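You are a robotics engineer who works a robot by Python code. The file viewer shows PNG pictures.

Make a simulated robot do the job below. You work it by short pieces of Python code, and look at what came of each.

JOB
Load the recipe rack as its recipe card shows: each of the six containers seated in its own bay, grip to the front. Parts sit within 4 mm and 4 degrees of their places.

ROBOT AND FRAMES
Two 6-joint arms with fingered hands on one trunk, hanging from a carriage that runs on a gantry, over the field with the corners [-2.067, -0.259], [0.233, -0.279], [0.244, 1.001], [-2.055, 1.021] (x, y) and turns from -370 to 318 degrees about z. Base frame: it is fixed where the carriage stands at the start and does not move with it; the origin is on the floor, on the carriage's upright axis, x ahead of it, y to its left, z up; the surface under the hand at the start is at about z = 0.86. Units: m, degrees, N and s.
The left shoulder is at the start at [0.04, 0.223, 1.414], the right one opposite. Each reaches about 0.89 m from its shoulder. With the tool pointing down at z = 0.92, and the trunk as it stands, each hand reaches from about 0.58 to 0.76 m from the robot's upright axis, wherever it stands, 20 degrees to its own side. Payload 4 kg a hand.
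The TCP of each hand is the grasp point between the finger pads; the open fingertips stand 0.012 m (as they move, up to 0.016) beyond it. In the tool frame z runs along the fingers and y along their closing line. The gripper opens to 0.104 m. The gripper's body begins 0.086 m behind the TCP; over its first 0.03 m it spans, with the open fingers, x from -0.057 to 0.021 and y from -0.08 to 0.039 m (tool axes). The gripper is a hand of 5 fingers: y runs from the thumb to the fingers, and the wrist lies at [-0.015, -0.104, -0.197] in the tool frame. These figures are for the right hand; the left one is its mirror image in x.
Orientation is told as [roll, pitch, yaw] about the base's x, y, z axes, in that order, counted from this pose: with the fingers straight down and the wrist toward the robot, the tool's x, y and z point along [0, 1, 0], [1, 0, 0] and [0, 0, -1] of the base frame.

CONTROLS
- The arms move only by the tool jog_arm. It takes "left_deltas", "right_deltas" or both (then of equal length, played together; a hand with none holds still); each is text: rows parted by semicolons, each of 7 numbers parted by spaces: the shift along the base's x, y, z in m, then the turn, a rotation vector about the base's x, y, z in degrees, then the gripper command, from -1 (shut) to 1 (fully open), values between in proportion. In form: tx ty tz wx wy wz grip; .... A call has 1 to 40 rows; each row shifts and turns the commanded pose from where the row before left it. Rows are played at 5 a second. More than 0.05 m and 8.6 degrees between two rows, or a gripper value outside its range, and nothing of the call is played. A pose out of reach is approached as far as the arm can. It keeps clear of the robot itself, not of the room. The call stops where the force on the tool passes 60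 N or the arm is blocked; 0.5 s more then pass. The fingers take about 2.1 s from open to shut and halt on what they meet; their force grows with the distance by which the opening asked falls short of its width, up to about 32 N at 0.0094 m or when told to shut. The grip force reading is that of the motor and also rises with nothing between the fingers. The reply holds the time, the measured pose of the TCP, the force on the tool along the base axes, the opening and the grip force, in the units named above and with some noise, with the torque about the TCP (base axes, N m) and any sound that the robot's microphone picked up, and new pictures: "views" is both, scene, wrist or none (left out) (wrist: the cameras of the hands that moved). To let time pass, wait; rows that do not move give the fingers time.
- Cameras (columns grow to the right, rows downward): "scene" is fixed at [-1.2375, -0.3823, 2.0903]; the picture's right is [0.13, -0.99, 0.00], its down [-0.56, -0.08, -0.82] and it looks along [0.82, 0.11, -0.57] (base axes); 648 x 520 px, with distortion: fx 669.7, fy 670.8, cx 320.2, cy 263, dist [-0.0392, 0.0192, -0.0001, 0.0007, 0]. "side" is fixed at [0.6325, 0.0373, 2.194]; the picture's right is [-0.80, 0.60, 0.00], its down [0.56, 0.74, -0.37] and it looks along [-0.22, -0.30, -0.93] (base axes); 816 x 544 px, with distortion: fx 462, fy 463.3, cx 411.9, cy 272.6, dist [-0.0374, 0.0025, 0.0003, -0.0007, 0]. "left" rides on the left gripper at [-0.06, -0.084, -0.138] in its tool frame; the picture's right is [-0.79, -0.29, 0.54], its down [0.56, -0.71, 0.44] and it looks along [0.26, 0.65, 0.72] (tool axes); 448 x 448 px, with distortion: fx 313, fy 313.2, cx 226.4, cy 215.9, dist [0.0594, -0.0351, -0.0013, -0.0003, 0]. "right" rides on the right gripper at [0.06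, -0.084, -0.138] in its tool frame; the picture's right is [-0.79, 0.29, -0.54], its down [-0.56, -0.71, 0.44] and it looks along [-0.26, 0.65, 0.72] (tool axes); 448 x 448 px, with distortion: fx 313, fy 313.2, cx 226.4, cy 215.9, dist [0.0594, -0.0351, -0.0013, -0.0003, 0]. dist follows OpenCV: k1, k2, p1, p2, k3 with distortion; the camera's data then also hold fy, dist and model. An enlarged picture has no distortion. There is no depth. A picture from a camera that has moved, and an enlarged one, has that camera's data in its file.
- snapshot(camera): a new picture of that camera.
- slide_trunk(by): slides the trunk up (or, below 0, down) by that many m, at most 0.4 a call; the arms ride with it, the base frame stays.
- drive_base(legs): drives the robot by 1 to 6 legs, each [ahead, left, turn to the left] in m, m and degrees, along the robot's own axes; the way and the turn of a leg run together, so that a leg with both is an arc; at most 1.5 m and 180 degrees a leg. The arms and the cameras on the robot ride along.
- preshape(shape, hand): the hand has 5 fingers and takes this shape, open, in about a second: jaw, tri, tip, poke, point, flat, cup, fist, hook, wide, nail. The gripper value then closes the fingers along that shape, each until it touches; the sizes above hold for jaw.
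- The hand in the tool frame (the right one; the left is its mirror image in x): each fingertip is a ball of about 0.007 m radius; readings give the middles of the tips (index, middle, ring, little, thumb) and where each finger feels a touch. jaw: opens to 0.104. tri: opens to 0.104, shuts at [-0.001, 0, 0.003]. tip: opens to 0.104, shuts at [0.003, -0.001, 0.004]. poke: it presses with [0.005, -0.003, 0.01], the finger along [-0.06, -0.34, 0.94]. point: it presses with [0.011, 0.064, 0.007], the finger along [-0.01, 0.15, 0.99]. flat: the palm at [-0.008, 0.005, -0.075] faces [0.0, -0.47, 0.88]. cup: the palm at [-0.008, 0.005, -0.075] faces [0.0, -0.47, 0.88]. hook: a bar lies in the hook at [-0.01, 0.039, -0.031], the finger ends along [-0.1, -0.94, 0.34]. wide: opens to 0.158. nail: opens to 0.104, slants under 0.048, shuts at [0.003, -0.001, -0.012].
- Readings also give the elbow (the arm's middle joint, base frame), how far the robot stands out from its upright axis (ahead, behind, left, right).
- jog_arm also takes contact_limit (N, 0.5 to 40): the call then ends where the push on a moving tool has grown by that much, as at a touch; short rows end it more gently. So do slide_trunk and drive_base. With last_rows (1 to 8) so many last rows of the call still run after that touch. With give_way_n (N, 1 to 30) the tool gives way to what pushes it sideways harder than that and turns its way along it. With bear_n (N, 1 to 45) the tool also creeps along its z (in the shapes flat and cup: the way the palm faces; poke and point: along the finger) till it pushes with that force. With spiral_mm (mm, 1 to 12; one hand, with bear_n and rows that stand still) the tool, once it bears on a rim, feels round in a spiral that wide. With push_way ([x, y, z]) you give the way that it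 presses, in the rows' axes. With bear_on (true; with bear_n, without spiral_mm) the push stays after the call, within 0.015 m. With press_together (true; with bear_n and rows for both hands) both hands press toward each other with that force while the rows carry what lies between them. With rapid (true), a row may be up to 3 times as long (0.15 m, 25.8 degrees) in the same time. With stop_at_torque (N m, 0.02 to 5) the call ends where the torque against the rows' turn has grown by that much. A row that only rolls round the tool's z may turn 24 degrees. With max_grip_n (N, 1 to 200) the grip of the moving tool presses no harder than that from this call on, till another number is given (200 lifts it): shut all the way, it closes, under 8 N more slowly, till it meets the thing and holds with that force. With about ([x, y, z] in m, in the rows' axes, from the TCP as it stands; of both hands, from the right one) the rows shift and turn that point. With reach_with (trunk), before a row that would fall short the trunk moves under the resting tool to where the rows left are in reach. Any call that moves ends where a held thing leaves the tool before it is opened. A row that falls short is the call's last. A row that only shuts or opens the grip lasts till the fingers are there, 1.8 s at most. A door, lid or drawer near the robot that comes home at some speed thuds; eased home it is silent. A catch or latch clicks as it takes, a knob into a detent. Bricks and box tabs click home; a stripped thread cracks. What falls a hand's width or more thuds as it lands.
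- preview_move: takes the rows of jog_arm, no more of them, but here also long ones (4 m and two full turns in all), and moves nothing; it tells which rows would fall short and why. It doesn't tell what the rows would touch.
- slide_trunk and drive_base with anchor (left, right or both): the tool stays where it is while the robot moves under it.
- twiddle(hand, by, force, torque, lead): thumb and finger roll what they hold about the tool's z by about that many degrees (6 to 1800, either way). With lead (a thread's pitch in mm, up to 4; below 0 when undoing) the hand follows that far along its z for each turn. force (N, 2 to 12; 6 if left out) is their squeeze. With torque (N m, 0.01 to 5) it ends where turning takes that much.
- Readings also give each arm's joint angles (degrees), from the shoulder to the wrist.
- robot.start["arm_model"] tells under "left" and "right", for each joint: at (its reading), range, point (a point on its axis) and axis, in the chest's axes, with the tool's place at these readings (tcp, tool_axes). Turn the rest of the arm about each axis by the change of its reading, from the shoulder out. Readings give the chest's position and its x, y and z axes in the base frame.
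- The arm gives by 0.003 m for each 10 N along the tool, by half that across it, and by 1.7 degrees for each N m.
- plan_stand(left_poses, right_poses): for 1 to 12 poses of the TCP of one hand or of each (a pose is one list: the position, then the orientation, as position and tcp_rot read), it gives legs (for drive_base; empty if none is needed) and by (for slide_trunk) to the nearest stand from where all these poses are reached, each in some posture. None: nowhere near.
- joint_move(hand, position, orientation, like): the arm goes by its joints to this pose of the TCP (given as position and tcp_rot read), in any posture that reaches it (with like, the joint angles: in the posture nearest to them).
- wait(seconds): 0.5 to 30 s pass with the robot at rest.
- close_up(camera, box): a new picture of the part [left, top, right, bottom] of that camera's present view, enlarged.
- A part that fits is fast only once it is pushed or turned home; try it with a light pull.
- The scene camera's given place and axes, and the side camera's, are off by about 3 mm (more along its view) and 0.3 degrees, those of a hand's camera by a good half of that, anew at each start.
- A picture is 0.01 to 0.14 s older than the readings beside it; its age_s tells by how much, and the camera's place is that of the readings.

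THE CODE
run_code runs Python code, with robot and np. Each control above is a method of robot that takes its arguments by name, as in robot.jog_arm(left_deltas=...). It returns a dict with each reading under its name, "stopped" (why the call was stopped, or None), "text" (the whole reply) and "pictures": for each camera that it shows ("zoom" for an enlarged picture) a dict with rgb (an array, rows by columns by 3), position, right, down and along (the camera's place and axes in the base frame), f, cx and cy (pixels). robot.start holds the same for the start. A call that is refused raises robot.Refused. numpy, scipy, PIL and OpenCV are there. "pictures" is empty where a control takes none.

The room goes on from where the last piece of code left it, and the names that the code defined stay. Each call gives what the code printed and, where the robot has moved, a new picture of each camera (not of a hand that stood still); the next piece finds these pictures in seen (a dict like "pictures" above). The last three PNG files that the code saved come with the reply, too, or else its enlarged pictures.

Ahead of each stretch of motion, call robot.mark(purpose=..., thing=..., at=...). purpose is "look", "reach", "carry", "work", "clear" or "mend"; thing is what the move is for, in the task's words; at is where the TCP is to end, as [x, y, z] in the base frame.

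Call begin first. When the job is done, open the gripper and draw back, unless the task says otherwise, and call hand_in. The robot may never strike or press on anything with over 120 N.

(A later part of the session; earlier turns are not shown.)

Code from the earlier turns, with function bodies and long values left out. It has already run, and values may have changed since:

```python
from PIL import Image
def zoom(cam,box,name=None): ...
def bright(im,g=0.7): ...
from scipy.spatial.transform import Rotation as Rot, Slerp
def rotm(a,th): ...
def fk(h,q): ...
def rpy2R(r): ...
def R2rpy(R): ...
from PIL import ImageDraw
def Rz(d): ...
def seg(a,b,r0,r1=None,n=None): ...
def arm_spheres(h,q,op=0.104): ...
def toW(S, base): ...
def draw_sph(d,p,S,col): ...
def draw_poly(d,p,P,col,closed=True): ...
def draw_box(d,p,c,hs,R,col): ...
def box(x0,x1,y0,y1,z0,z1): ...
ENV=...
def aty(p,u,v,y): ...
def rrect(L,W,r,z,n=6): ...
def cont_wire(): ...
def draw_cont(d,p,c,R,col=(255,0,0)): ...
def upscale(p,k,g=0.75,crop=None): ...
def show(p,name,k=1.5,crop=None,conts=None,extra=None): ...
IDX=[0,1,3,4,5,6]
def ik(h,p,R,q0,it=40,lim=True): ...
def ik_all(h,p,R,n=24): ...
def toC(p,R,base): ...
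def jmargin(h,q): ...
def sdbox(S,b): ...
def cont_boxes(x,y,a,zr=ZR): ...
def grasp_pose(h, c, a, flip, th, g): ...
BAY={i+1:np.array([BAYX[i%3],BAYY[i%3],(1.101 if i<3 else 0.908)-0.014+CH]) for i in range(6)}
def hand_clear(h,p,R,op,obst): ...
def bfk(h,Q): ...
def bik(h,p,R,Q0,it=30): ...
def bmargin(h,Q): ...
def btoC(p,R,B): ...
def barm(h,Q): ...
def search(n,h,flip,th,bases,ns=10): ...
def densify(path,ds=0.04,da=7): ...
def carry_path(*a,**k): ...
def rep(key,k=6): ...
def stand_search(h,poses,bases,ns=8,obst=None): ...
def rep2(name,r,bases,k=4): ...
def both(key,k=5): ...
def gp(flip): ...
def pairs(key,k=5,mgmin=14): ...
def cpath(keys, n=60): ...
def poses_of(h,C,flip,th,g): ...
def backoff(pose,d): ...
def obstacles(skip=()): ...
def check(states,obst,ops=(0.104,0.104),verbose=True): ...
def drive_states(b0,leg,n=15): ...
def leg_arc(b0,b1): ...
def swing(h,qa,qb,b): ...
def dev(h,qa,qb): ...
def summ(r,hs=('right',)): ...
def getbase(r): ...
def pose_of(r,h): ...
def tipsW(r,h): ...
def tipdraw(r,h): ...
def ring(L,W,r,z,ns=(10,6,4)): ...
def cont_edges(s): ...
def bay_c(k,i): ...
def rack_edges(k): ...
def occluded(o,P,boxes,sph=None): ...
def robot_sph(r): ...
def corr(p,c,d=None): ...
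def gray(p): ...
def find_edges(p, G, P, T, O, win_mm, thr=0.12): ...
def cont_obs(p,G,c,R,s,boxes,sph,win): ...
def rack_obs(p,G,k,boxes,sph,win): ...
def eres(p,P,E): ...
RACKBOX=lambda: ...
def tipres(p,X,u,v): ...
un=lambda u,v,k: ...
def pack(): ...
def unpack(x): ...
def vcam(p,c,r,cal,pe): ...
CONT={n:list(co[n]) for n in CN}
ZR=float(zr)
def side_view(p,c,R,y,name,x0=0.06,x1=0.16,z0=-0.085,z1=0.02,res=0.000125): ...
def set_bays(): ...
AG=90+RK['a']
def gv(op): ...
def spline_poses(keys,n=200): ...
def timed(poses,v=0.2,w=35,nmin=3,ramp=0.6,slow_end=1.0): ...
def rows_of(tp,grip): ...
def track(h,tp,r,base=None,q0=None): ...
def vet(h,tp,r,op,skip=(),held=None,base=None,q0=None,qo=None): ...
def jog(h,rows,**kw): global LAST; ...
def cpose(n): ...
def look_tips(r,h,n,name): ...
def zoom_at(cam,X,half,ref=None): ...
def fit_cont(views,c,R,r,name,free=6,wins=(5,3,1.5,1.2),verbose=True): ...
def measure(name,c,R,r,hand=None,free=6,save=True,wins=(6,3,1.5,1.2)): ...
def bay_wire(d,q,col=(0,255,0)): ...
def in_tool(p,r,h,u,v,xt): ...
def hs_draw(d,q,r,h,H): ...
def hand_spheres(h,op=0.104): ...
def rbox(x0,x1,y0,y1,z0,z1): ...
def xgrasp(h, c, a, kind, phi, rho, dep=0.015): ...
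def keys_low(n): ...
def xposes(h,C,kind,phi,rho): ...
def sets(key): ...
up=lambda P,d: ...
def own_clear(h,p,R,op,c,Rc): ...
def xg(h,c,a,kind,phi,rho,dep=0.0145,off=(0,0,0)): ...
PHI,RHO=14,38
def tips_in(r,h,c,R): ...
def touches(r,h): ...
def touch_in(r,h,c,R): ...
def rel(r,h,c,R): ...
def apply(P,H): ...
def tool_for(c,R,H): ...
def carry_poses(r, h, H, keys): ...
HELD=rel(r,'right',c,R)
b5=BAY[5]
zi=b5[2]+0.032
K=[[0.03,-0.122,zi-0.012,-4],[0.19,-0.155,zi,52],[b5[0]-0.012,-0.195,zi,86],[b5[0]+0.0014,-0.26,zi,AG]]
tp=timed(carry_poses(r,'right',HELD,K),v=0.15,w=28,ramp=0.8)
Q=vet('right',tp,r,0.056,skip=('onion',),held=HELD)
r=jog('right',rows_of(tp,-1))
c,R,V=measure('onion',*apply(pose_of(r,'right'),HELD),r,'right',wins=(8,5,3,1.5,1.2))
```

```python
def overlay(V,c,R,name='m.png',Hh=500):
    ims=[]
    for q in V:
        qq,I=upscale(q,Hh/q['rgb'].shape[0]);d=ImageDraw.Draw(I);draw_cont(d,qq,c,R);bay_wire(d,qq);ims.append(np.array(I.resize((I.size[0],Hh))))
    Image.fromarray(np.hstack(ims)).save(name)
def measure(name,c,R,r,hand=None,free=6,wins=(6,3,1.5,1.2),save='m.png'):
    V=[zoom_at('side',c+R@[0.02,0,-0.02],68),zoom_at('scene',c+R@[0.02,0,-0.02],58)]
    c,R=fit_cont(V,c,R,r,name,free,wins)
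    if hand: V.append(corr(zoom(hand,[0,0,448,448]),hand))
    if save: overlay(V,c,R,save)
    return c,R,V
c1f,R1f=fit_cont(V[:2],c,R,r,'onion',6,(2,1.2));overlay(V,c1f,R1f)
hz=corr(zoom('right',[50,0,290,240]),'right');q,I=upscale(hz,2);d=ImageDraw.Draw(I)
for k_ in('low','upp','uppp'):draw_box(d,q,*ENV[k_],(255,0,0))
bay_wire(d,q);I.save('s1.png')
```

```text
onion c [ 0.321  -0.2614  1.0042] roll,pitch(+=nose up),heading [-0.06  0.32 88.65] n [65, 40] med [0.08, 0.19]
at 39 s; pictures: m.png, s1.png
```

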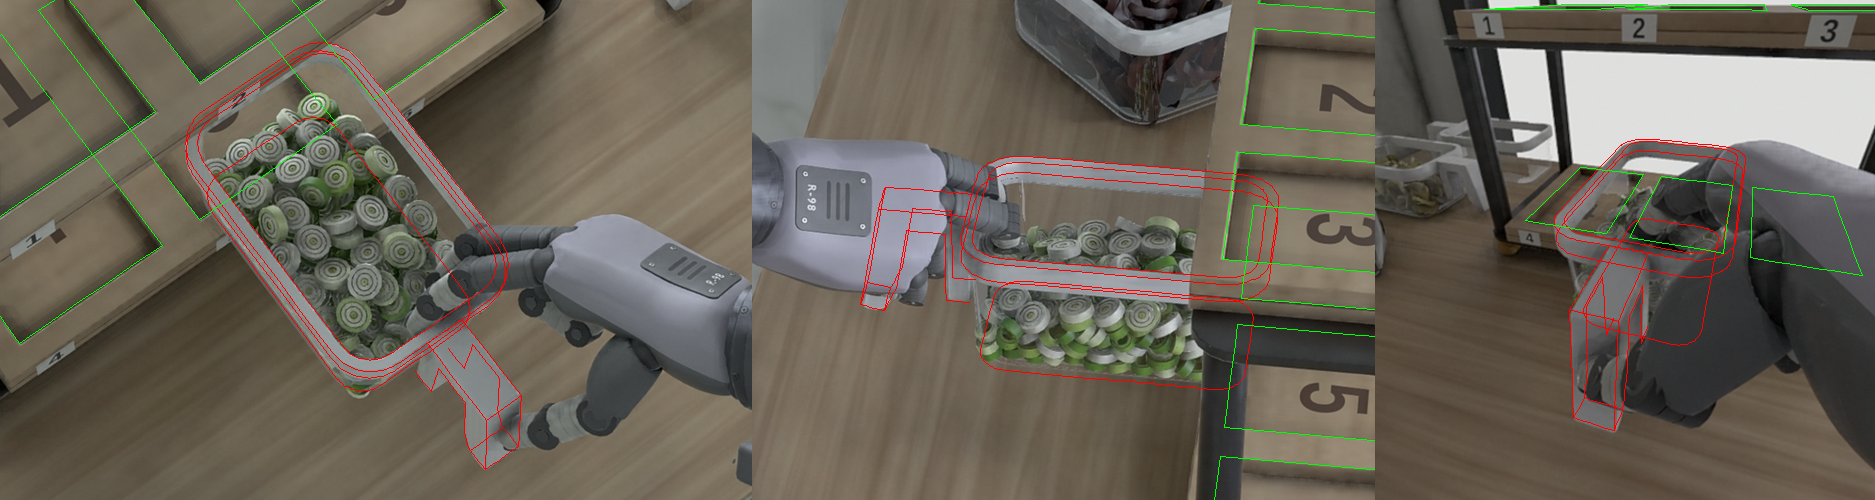

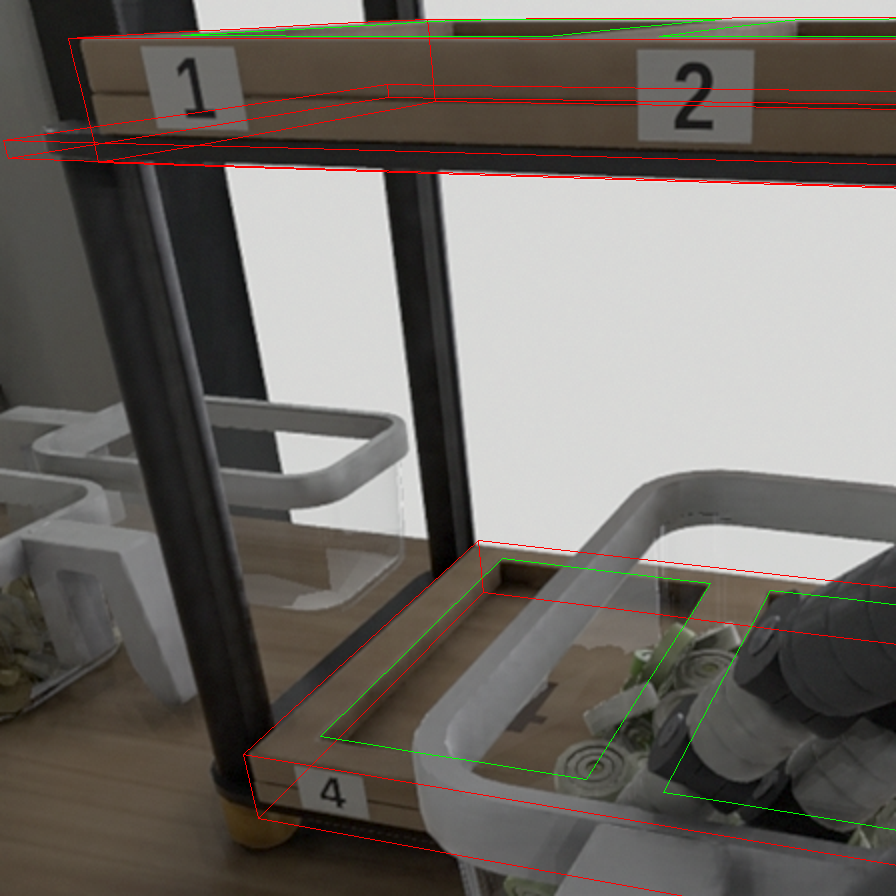

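```python
DEPTH=0.012;set_bays();b5=BAY[5]
HELD=rel(r,'right',c1f,R1f)
K=[[b5[0]+0.0006,-0.34,b5[2]+0.025,AG],[b5[0],b5[1],b5[2]+0.019,AG]]
tp=timed(carry_poses(r,'right',HELD,K),v=0.09,w=28,ramp=0.6,slow_end=1.5)
Q=vet('right',tp,r,0.056,skip=('onion',),held=HELD)
r=jog('right',rows_of(tp,-1))
print(apply(pose_of(r,'right'),HELD)[0],b5)
c,R,V=measure('onion',*apply(pose_of(r,'right'),HELD),r,'right',wins=(4,3,1.5,1.2))
```

```text
rows 12 ikerr 0.0000 maxstep 4 qend [ 19.  25.  68.  24. -28.  43.] {'right hand': (0.014, 'upp', 12), 'right arm': (0.076, 'upp', 12), 'right trunk': (0.159, '', 0), 'right jm': (41.525, '', 0), 'arm-arm': (0.328, '', 12)}
  load {'low': (0.007, 11), 'lowp': (0.028, 11)}
t 41.7 stopped None base [0.2197, 0.5147, -47.2] chest [0.2202, 0.5153, 1.4119]
right p [0.3138, -0.2924, 0.9744] rot [39.1, -12.1, -90.1] F [0.0, 0.0, -2.5] T [0.26, 0.0, 0.05] open 0.0475 grip 32.0 q [19.5, 24.7, 0.0, 67.9, 25.2, -27.9, 42.3]
[ 0.3186 -0.4015  0.9923] [ 0.3175 -0.3997  0.9732]
onion c [ 0.3179 -0.3993  0.9919] roll,pitch(+=nose up),heading [-0.04  0.86 90.14] n [29] med [0.05]
at 42 s; pictures: scene, right, side, m.png
```

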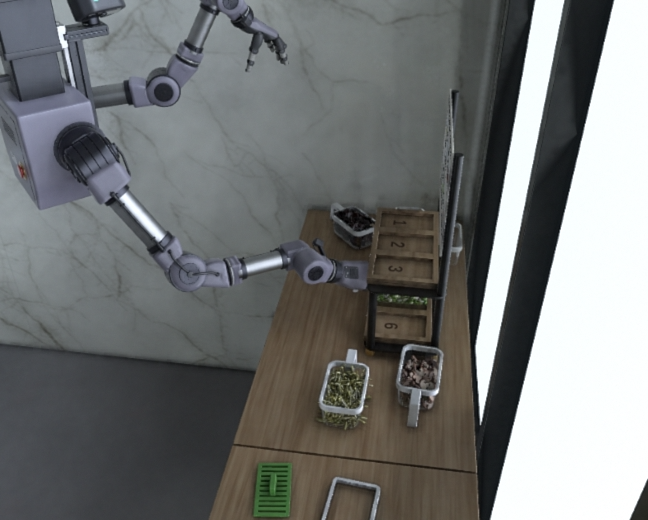

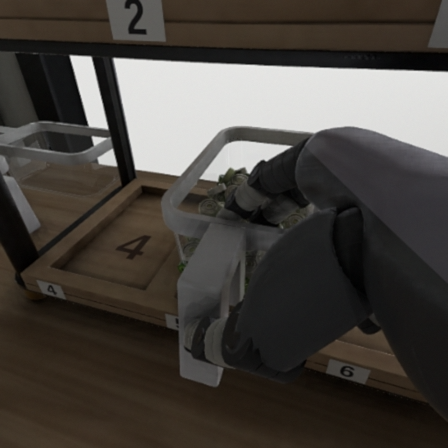

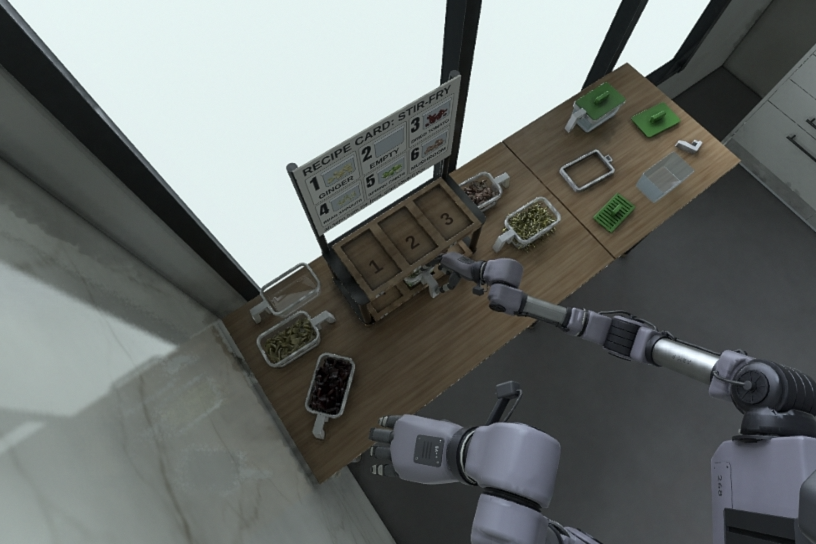

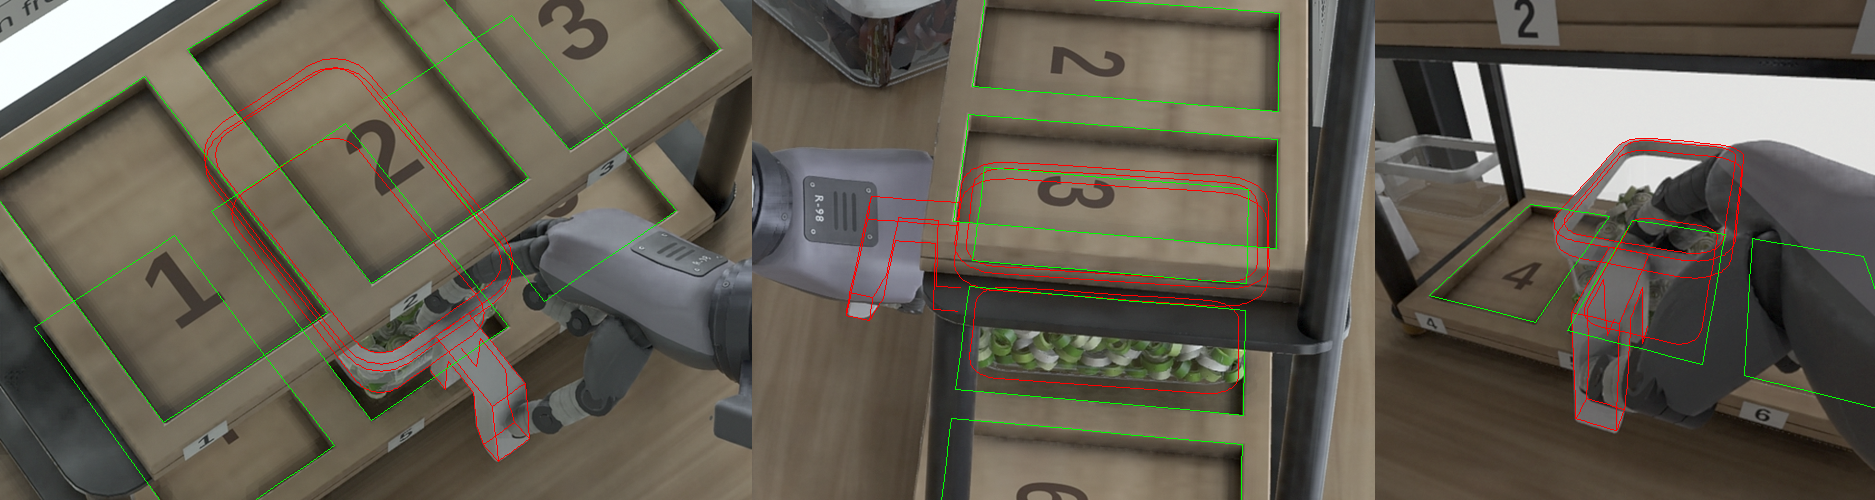

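```python
def setdown(h,r,c,R,bay,extra=0.003,lim=3.5,pitch=0.0):
    H=rel(r,h,c,R);P0=pose_of(r,h);b=BAY[bay];Rg=Rz(AG)@rotm([0,1,0],np.radians(pitch))
    tp=timed(spline_poses([P0,tool_for(b+[0,0,min(0.013,c[2]-b[2]-0.003)],Rg,H),tool_for(b-[0,0,extra],Rg,H)]),v=0.025,ramp=0.2)
    r=jog(h,rows_of(tp,-1),contact_limit=lim);print('expected',apply(pose_of(r,h),H)[0],'bay',b);return r,H
cm=(c+apply(pose_of(r,'right'),HELD)[0])/2
r,HELD=setdown('right',r,cm,R,5,pitch=0.3)
c,R,V=measure('onion',*apply(pose_of(r,'right'),HELD),r,'right',wins=(4,3,1.5,1.2))
```

```text
t 43.2 stopped None base [0.2197, 0.5147, -47.2] chest [0.2202, 0.5151, 1.412]
right p [0.3141, -0.292, 0.953] rot [39.1, -11.9, -90.8] F [0.5, -0.5, -1.5] T [0.3, 0.01, -0.01] open 0.0475 grip 31.9 q [20.4, 23.4, 0.0, 63.7, 25.3, -25.1, 41.1]
expected [ 0.3172 -0.4001  0.9703] bay [ 0.3175 -0.3997  0.9732]
onion c [ 0.3164 -0.4011  0.9679] roll,pitch(+=nose up),heading [ 0.09  0.43 89.45] n [31, 4] med [0.1, 0.24]
at 43 s; pictures: scene, right, side, m.png
```

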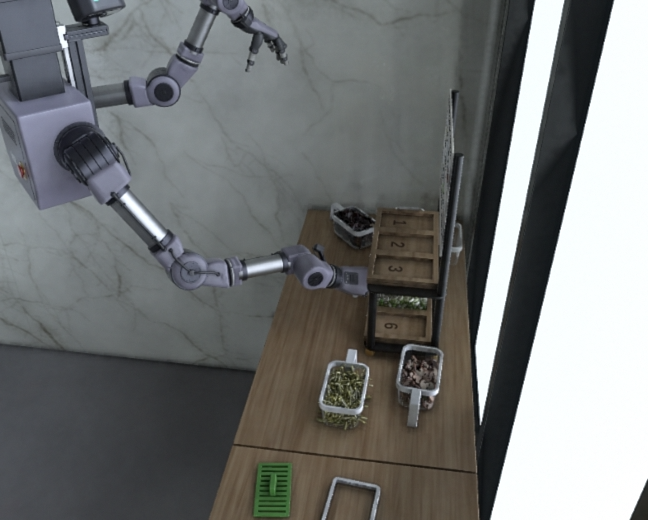

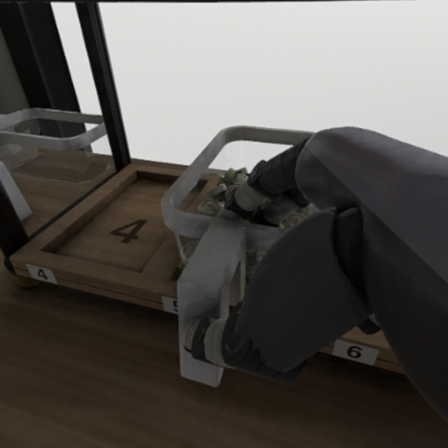

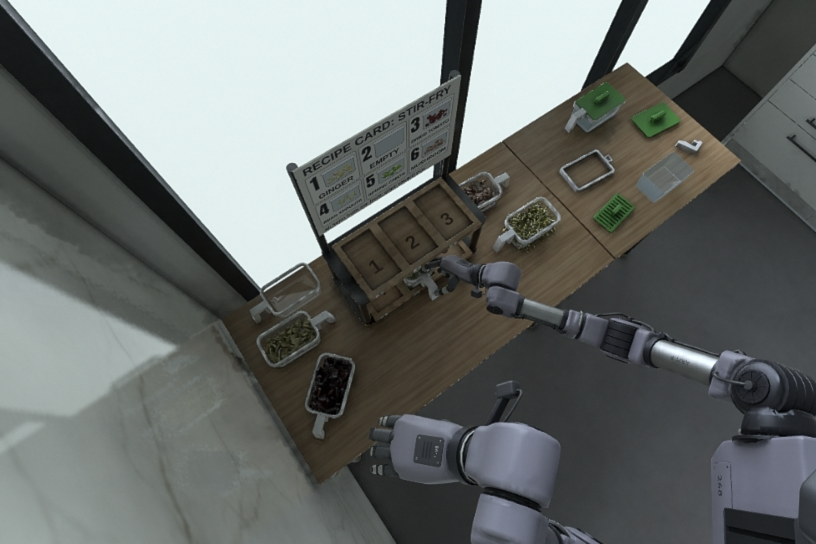

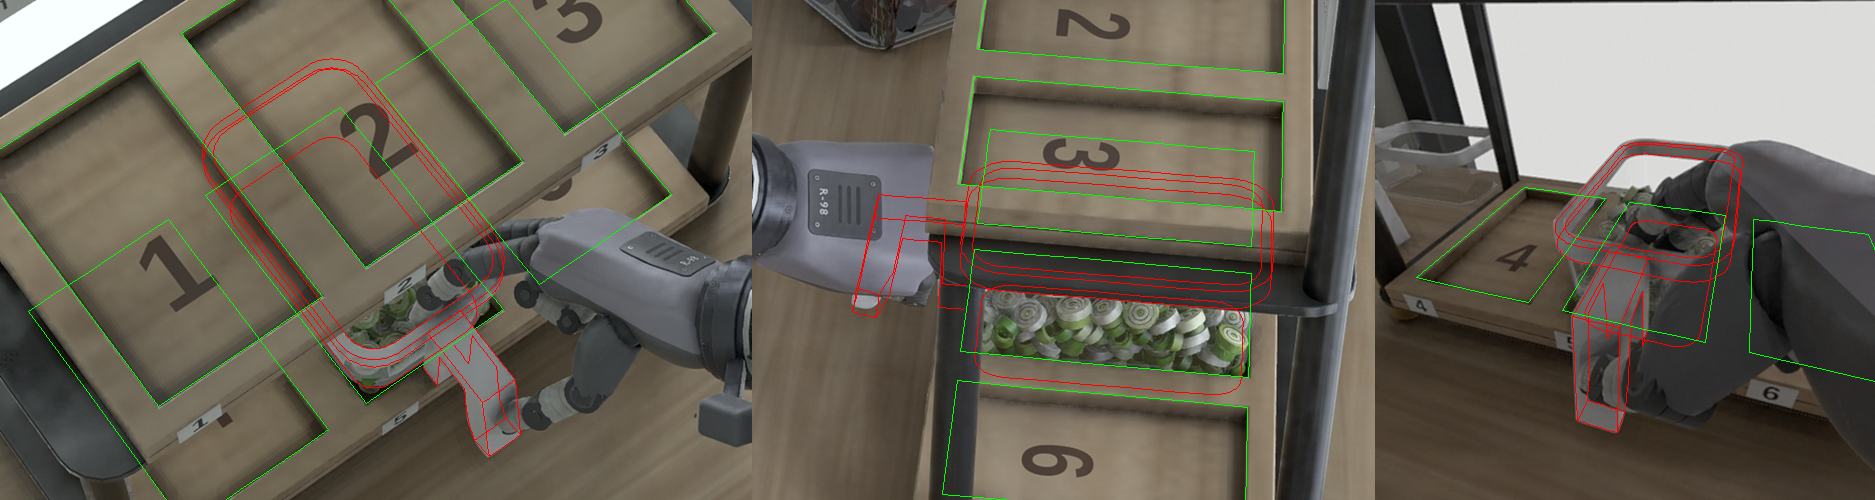

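```python
r=jog('right',['0 0 -0.0012 0 0 0 -1']*5,contact_limit=3.0)
print(apply(pose_of(r,'right'),HELD)[0])
```

```text
t 44.3 stopped stopped in row 3 (right hand): the force on the tool changed by as much as was asked; the commanded pose now lies on the row's line, as far along as the tool got base [0.2196, 0.5146, -47.2] chest [0.2201, 0.5151, 1.4119]
right p [0.313, -0.2917, 0.9547] rot [39.1, -11.9, -90.8] F [-0.6, 0.4, -0.6] T [0.22, 0.02, 0.05] open 0.0473 grip 32.6 q [20.3, 23.4, 0.0, 63.9, 25.1, -25.1, 41.2]
[ 0.3161 -0.3998  0.972 ]
at 44 s; pictures: scene, side
```

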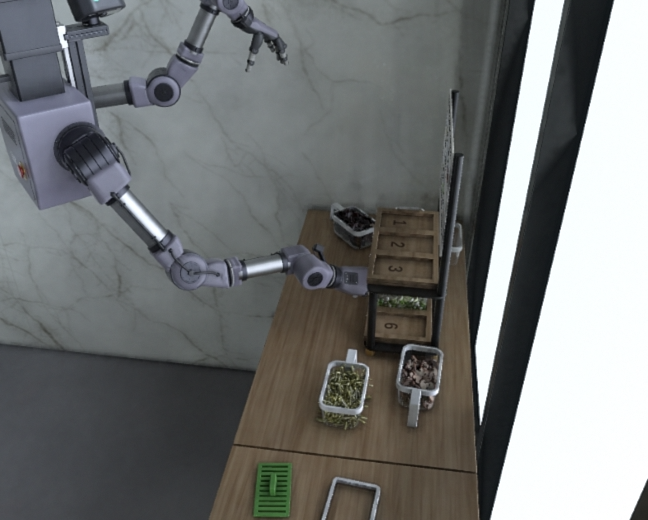

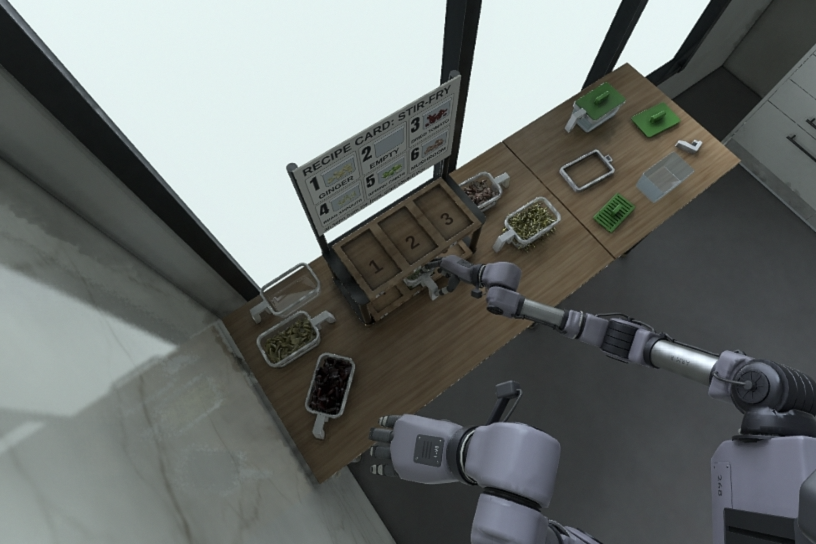

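```python
robot.mark(purpose='clear',thing='spring onion container',at=[0.31,-0.24,1.0])
r=jog('right',['0 0 0 0 0 0 %.3f'%gv(0.086)]*2)
c,R,V=measure('onion',BAY[5]-[0,0,0.002],Rz(AG),r,'right',wins=(4,3,1.5,1.2))
c,R=fit_cont(V,c,R,r,'onion',6,(2,1.2));print(c-BAY[5]);print(touches(r,'right'))
CONT['onion']=[c[0],c[1],Rot.from_matrix(R).as_euler('xyz',degrees=True)[2],c[2]]
def pivot(P,c,R,dphi,dx,dy,dz):
    # turn the hand about the container's cross axis through the TCP and shift it in the container's frame
    return P[0]+R@np.array([dx,dy,dz]),rotm(R[:,1],np.radians(dphi))@P[1]
def out_keys(P0,c,R,s=1):
    return [pivot(P0,c,R,4,0.001,0.003*s,0.013),pivot(P0,c,R,8,0.005,0.006*s,0.029),pivot(P0,c,R,9,0.04,0.01*s,0.044)]
def own_path(h,tp,op,c,R):
    v=[min(a.min(),b.min()) for a,b,_ in(own_clear(h,*P,op,c,R) for P in tp)];print('  own',np.round(np.array(v)*1000).astype(int))
OFFX=(0.003,0.003,0)
G=xg('right',*cpose('sprouts'),'X',PHI,RHO,0.0155,OFFX);P0=pose_of(r,'right')
via=xg('right',[0.17,-0.30,1.02],52,'X',PHI+4,RHO)
keys=[P0]+out_keys(P0,*cpose('onion'))+[via,pivot(G,*cpose('sprouts'),0,0.002,0.012,0.065),up(G,0.03)]
tp=timed(spline_poses(keys),v=0.15,w=34,ramp=0.9)
Q=vet('right',tp,r,0.086,skip=('onion','sprouts'));own_path('right',tp,0.086,*cpose('onion'));own_path('right',tp,0.086,*cpose('sprouts'))
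print(np.array([p for p,_ in tp])[::2])
```

```text
t 46.7 stopped None base [0.2197, 0.5146, -47.2] chest [0.2201, 0.5152, 1.4119]
right p [0.3129, -0.2914, 0.9545] rot [39.0, -11.7, -91.0] F [0.0, -0.1, 0.1] T [0.04, 0.02, -0.06] open 0.0853 grip 0.1 q [20.2, 23.4, 0.0, 63.9, 24.9, -25.1, 41.4]
onion c [ 0.3158 -0.4019  0.9668] roll,pitch(+=nose up),heading [-0.3  -0.21 89.15] n [42, 6] med [0.08, 0.67]
onion c [ 0.3165 -0.4014  0.9688] roll,pitch(+=nose up),heading [-0.72 -0.56 89.21] n [42, 4, 42] med [0.16, 1.32, 0.18]
[-0.001  -0.0017 -0.0044]
[None, None, [-0.0257, 0.0312, -0.0306], None, None]
rows 23 ikerr 0.0000 maxstep 17 qend [ 21.  24.  47. -41. -77. 147.] {'right hand': (0.015, 'upp', 4), 'right arm': (0.076, 'upp', 0), 'right trunk': (0.15, '', 12), 'right jm': (25.234, '', 23), 'arm-arm': (0.324, '', 23)}
  own [  5   5   7  11  23  33  41  49  59  71  85  95  98 104 113 126 141 152 165 181 174 162 155 153]
  own [160 160 162 166 174 180 176 172 169 165 162 146 129 110  92  76  65  61  52  45  27  20  16  14]
[[ 0.3129 -0.2914  0.9545]
 [ 0.3107 -0.2908  0.9637]
 [ 0.3056 -0.2741  0.9916]
 [ 0.2895 -0.2335  0.9984]
 [ 0.2677 -0.2222  0.9981]
 [ 0.244  -0.2167  0.9977]
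 [ 0.2103 -0.2175  0.9969]
 [ 0.1682 -0.2232  0.9956]
 [ 0.1214 -0.2328  0.9933]
 [ 0.0703 -0.2476  0.9885]
 [ 0.0347 -0.2717  0.9709]
 [ 0.0334 -0.279   0.9463]]
at 47 s; pictures: scene, right, side, m.png
```

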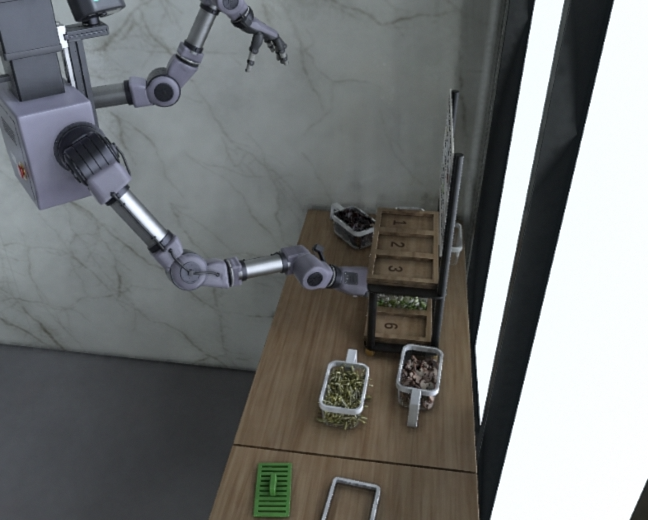

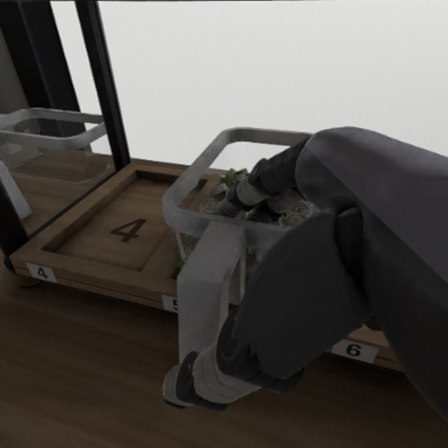

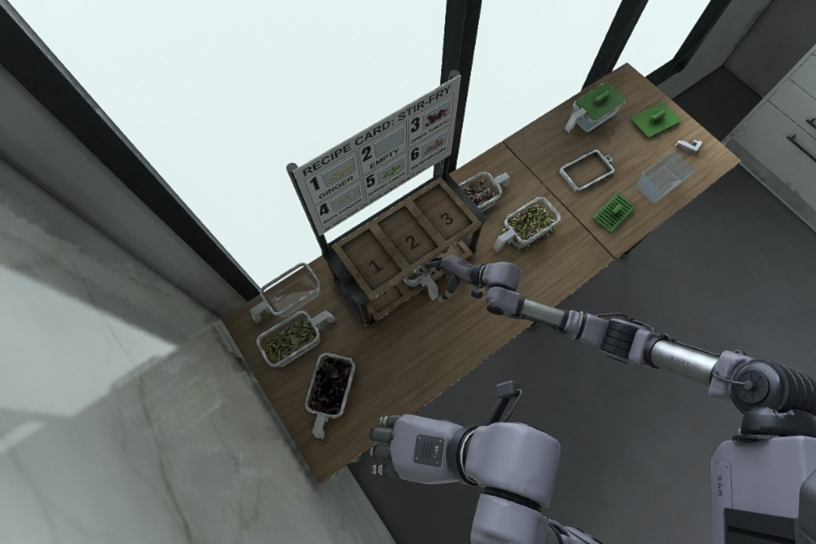

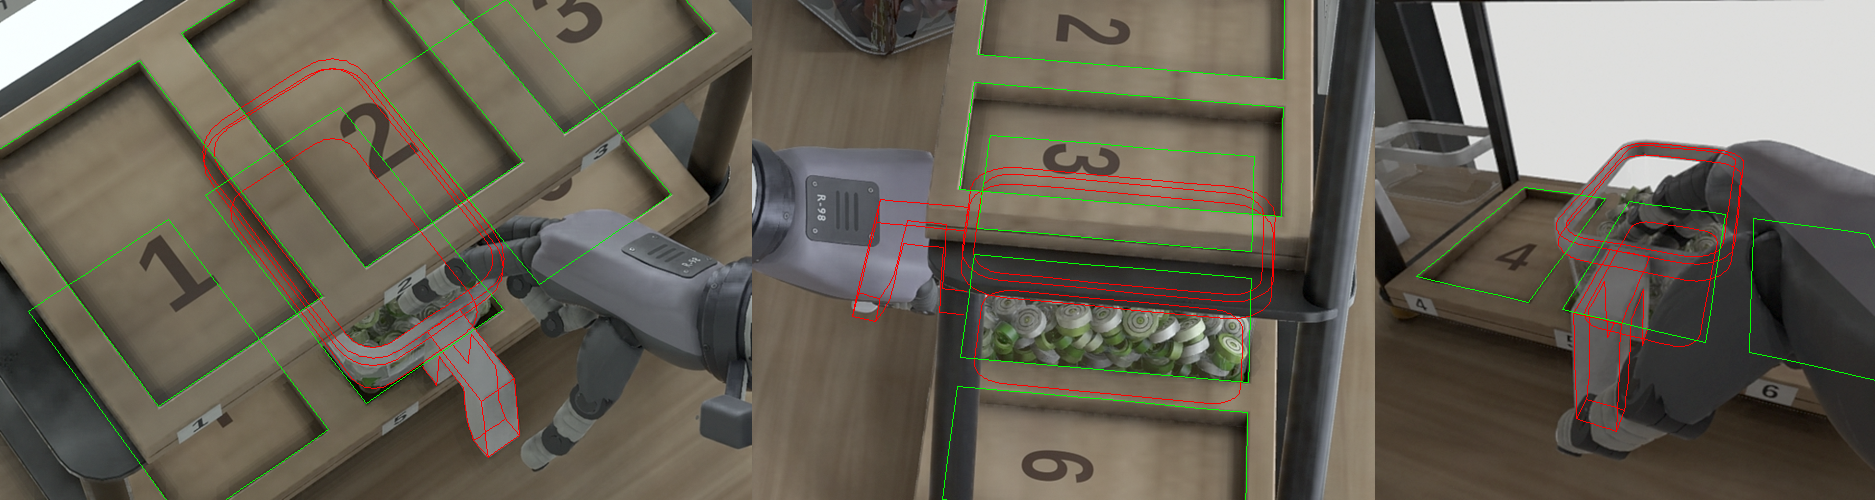

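```python
tp=timed(spline_poses(keys),v=0.14,w=30,ramp=1.2)
rows=rows_of(tp,gv(0.086))
robot.mark(purpose='reach',thing='bean sprouts container',at=[float(v) for v in G[0]])
r=jog('right',rows)
V=[zoom_at('side',BAY[5]+[0,0.08,-0.02],68),zoom_at('scene',BAY[5]+[0,0.06,-0.02],58)]
c,R=fit_cont(V,*cpose('onion'),r,'onion',6,(3,2,1.2));print(c-BAY[5])
c,R=fit_cont(V,[c[0],c[1],0.970],Rz(AG),r,'onion',3,(3,2,1.2));print(c-BAY[5]);overlay(V,c,R,'s1.png',600)
CONT['onion']=[c[0],c[1],Rot.from_matrix(R).as_euler('xyz',degrees=True)[2],c[2]]
c,R,V=measure('sprouts',*cpose('sprouts'),r,'right',free=3,wins=(3,1.5,1.2));print(tips_in(r,'right',c,R))
```

```text
t 52.2 stopped None base [0.2196, 0.5146, -47.2] chest [0.2202, 0.515, 1.4119]
right p [0.0334, -0.2797, 0.9426] rot [38.2, -13.9, 177.3] F [-1.4, 0.1, -0.3] T [-0.03, 0.0, -0.01] open 0.0856 grip 0.1 q [21.1, 23.7, 0.0, 47.4, -41.4, -77.4, 146.9]
onion c [ 0.3164 -0.4015  0.9688] roll,pitch(+=nose up),heading [-0.4  -0.5  89.08] n [48, 9] med [0.1, 0.21]
[-0.0011 -0.0018 -0.0044]
onion c [ 0.3163 -0.4012  0.97  ] roll,pitch(+=nose up),heading [ 0.    0.   88.93] n [48, 9] med [0.12, 0.54]
[-0.0012 -0.0015 -0.0032]
sprouts c [-0.0745 -0.279   0.934 ] roll,pitch(+=nose up),heading [ 0.    0.   -2.89] n [82, 85] med [0.11, 0.11]
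[[ 0.0597 -0.0054  0.0237]
 [ 0.057   0.01    0.0113]
 [ 0.1213  0.0597  0.0336]
 [ 0.1227  0.0766  0.0284]
 [ 0.1562  0.0028 -0.0063]]
at 52 s; pictures: scene, right, side, s1.png, m.png
```

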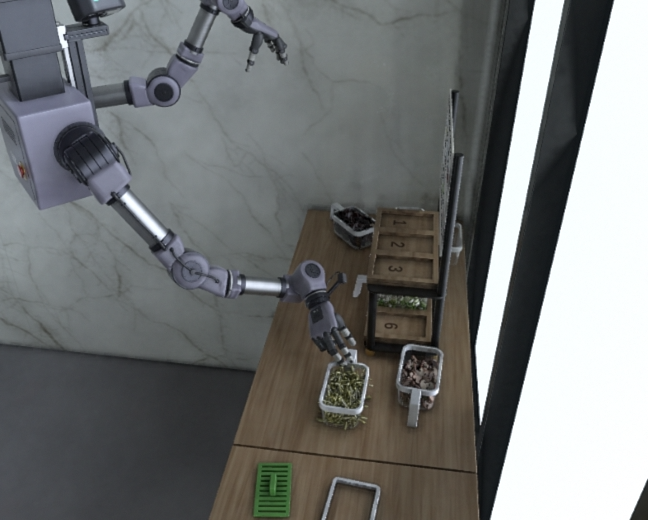

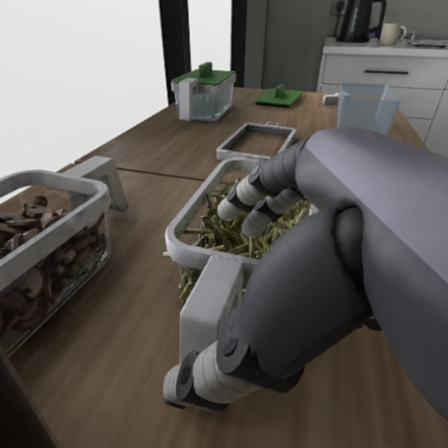

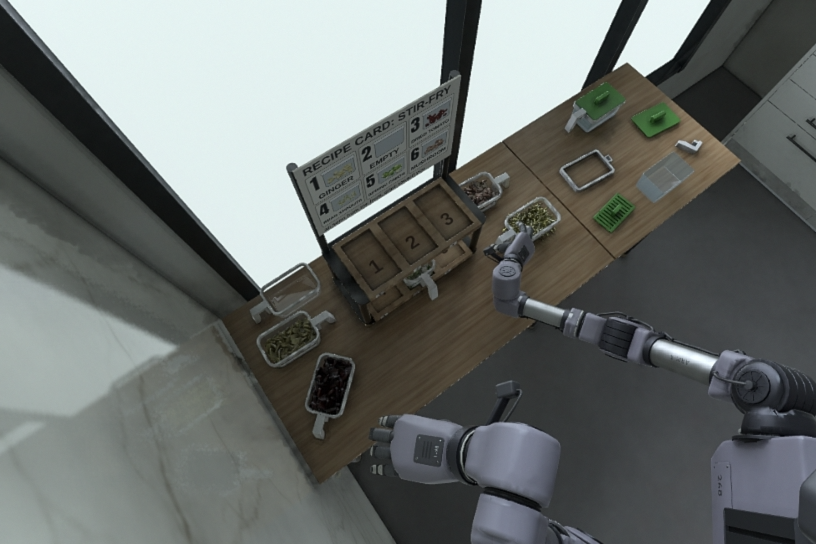

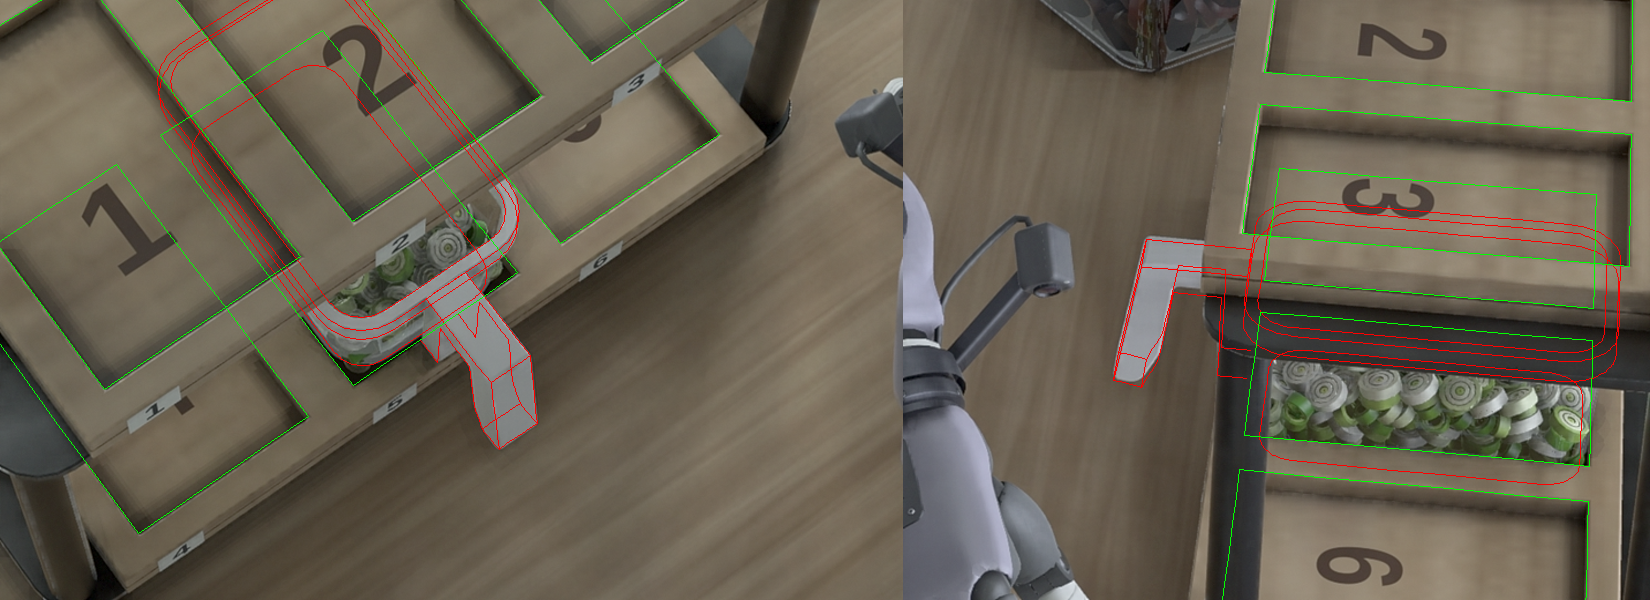

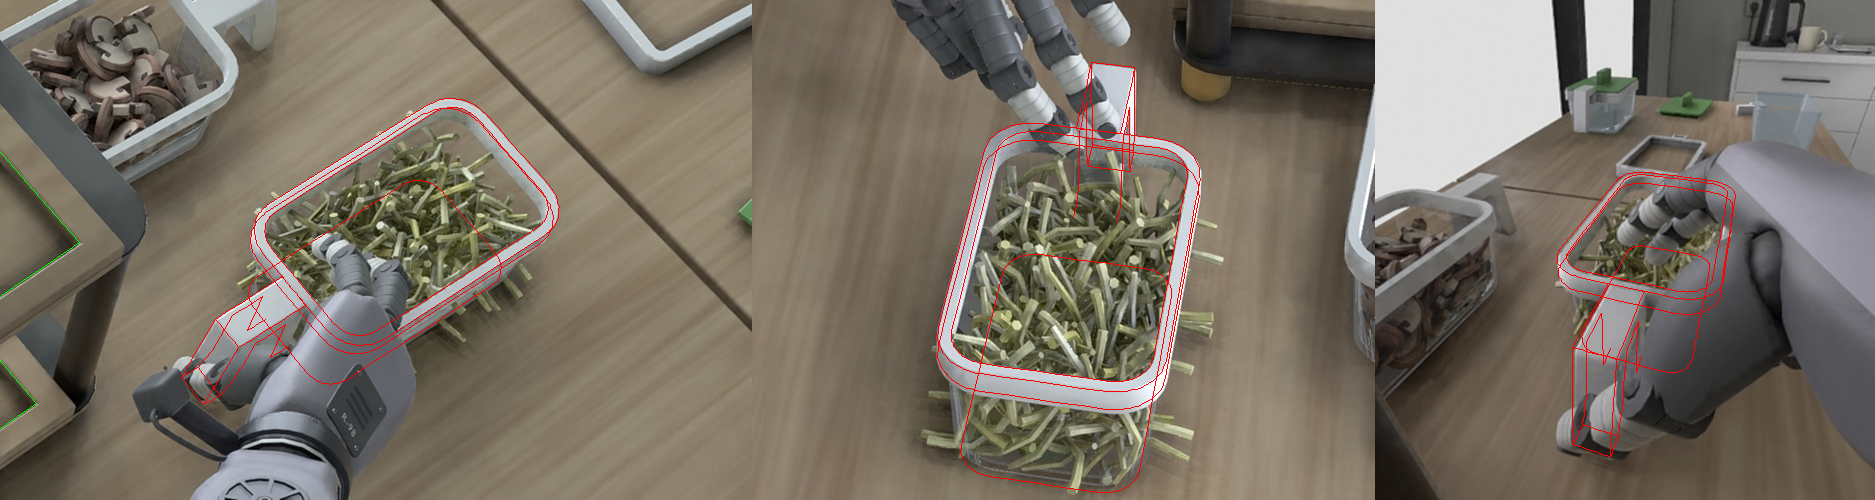

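```python
CH=0.0735;DEPTH=0.0125;set_bays()
tp=timed(spline_poses([pose_of(r,'right'),G]),v=0.03,ramp=0.2)
r=jog('right',rows_of(tp,gv(0.086)),contact_limit=4)
print(tips_in(r,'right',*cpose('sprouts'))[[0,1,4]],touch_in(r,'right',*cpose('sprouts')))
if not r['stopped']:
    r=jog('right',['0 0 0 0 0 0 -1']*2)
    c,R,V=measure('sprouts',*cpose('sprouts'),r,'right')
    print(tips_in(r,'right',c,R)[[0,1,4]]);print(touch_in(r,'right',c,R))
    HELD=rel(r,'right',c,R);b4=BAY[4];zi=b4[2]+0.034;x,y,a=CONT['sprouts'][:3]
    K=[[x,y+0.003,ZR+0.028,a],[x+0.02,y+0.07,zi,a+8],[0.1,-0.15,zi,35],[0.3,-0.135,zi,72],[b4[0]-0.015,-0.175,zi,87],[b4[0]+0.0014,-0.26,zi,AG]]
    tp=timed(carry_poses(r,'right',HELD,K),v=0.16,w=28,ramp=0.9)
    Q=vet('right',tp,r,0.056,skip=('sprouts',),held=HELD)
    tp2=densify([tp[-1],tool_for(b4+[0,0,0.02],Rz(AG),HELD),tool_for(b4,Rz(AG),HELD)],0.02);Q2,em=track('right',tp2,r,q0=Q[-1]);print(np.round(Q2[:,IDX]),em)
```

```text
t 53.9 stopped None base [0.2197, 0.5146, -47.2] chest [0.2202, 0.5151, 1.4119]
right p [0.0346, -0.2803, 0.9129] rot [37.9, -13.9, 176.9] F [0.7, 0.3, 0.2] T [-0.02, 0.04, -0.02] open 0.0856 grip 0.0 q [24.6, 22.2, 0.0, 36.8, -44.4, -72.6, 151.9]
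[[ 0.0609 -0.0057 -0.0061]
 [ 0.0583  0.0098 -0.0184]
 [ 0.1575  0.0019 -0.036 ]] [None, None, None, None, None]
t 56.2 stopped None base [0.2197, 0.5146, -47.2] chest [0.2203, 0.515, 1.4119]
right p [0.0348, -0.2808, 0.9133] rot [38.0, -13.8, 176.9] F [1.4, 0.5, 0.8] T [0.01, -0.22, 0.04] open 0.0502 grip 32.2 q [24.6, 22.3, 0.0, 37.0, -44.3, -72.6, 151.9]
sprouts c [-0.0713 -0.2792  0.9367] roll,pitch(+=nose up),heading [ 0.04  2.2  -3.04] n [85, 82] med [0.19, 0.11]
[[ 0.0677 -0.0053 -0.0093]
 [ 0.0679  0.0096 -0.0209]
 [ 0.1353  0.0026 -0.0275]]
[array([ 0.0724, -0.0066, -0.0099]), array([ 0.0717,  0.0105, -0.0211]), None, None, array([ 0.1299,  0.0033, -0.0286])]
rows 27 ikerr 0.0000 maxstep 12 qend [ 12.   3.  86.  -9. -38.  58.] {'right hand': (0.036, 'table', 0), 'right arm': (0.054, 'table', 0), 'right trunk': (0.09, '', 19), 'right jm': (14.719, '', 20), 'arm-arm': (0.291, '', 21)}
  load {'table': (0.002, 0), 'low': (0.022, 27), 'p2': (0.015, 27), 'onion0': (0.025, 27)}
[[ 12.   3.  86.  -9. -38.  58.]
 [ 14.   5.  83.  -8. -37.  58.]
 [ 16.   6.  79.  -6. -36.  57.]
 [ 19.   7.  75.  -4. -34.  57.]
 [ 21.   8.  71.  -2. -33.  56.]
 [ 24.   9.  66.  -0. -31.  54.]
 [ 27.  10.  61.   2. -29.  53.]
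 [ 31.  11.  55.   4. -26.  50.]
 [ 35.  12.  49.   7. -24.  47.]
 [ 35.  12.  46.   7. -21.  46.]
 [ 36.  11.  42.   8. -19.  46.]] 1.2225685532286264e-05
at 59 s; pictures: scene, right, side, m.png
```

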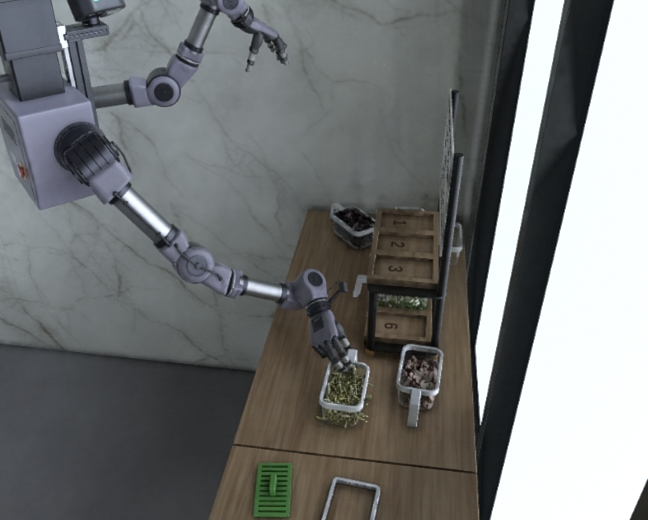

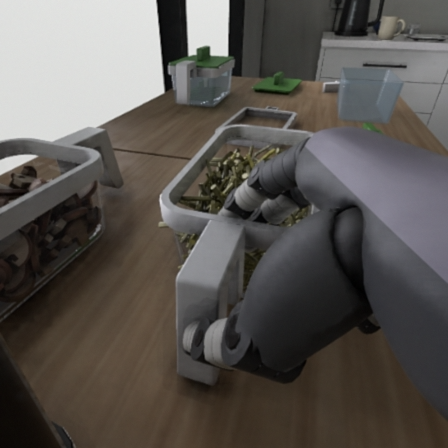

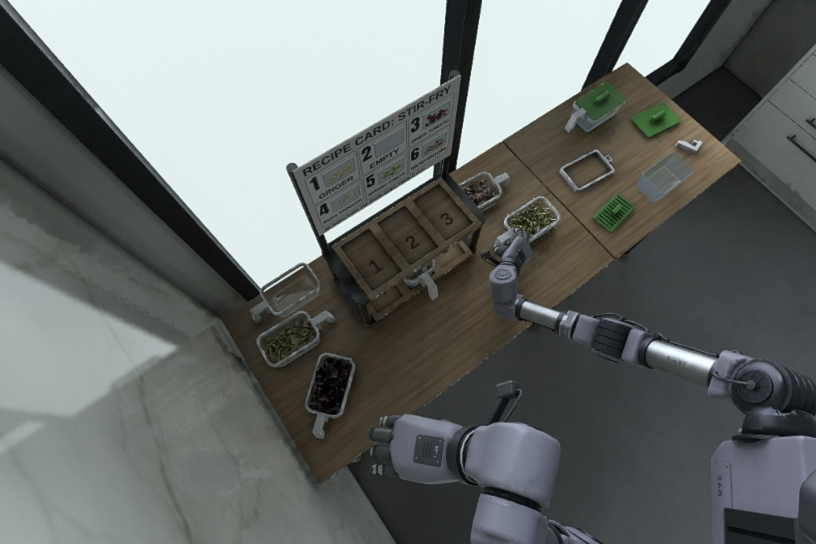

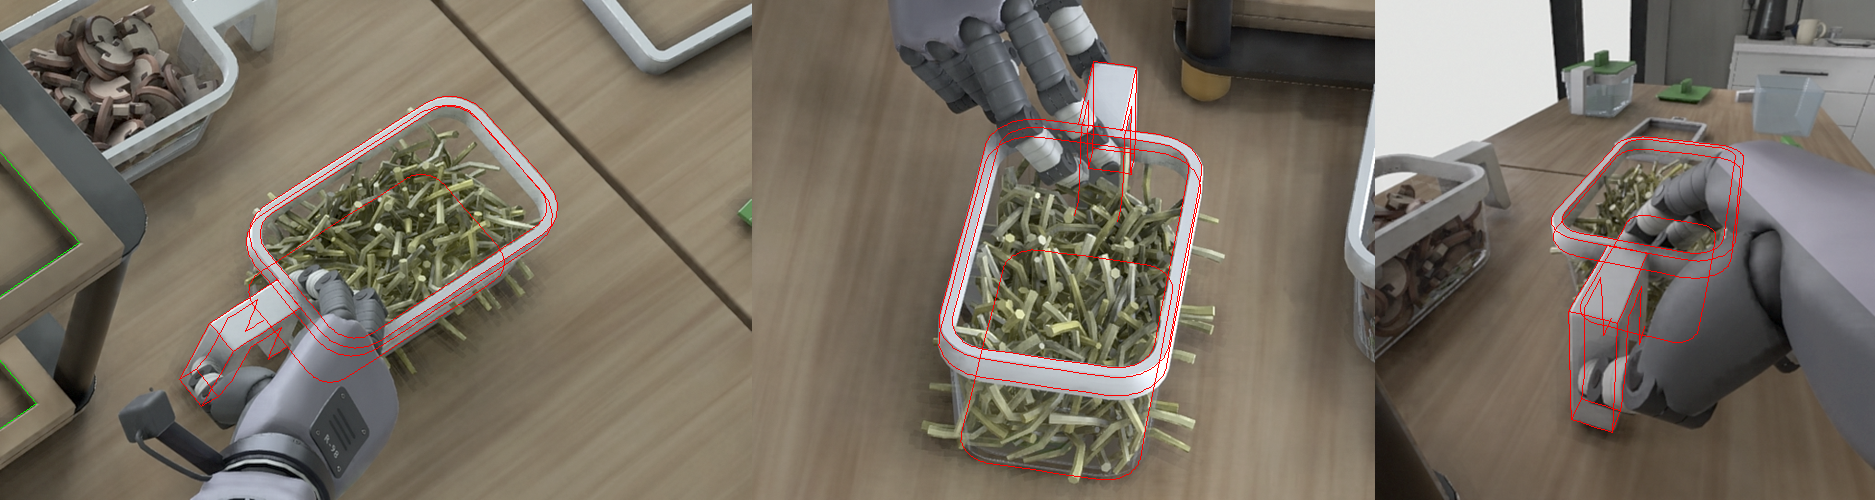

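```python
robot.mark(purpose='carry',thing='bean sprouts container to bay 4',at=[float(v) for v in tool_for(BAY[4],Rz(AG),HELD)[0]])
r=jog('right',rows_of(tp,-1))
print(apply(pose_of(r,'right'),HELD)[0])
c,R,V=measure('sprouts',*apply(pose_of(r,'right'),HELD),r,'right',wins=(8,5,3,1.5,1.2))
print(tips_in(r,'right',c,R)[[0,1,4]])
```

```text
t 65.6 stopped None base [0.2197, 0.5147, -47.2] chest [0.2201, 0.5152, 1.4119]
right p [0.431, -0.152, 0.9864] rot [38.0, -11.6, -90.7] F [1.1, -0.7, -2.0] T [0.24, -0.04, -0.3] open 0.0458 grip 32.4 q [11.5, 2.8, 0.0, 86.6, -9.8, -38.7, 58.3]
[ 0.4339 -0.2589  1.0057]
sprouts c [ 0.4289 -0.2574  1.0048] roll,pitch(+=nose up),heading [ 3.47  0.82 84.1 ] n [65, 43] med [0.07, 0.25]
[[ 0.0695 -0.0051 -0.0063]
 [ 0.0675  0.0095 -0.0194]
 [ 0.1355  0.0066 -0.0245]]
at 68 s; pictures: scene, right, side, m.png
```

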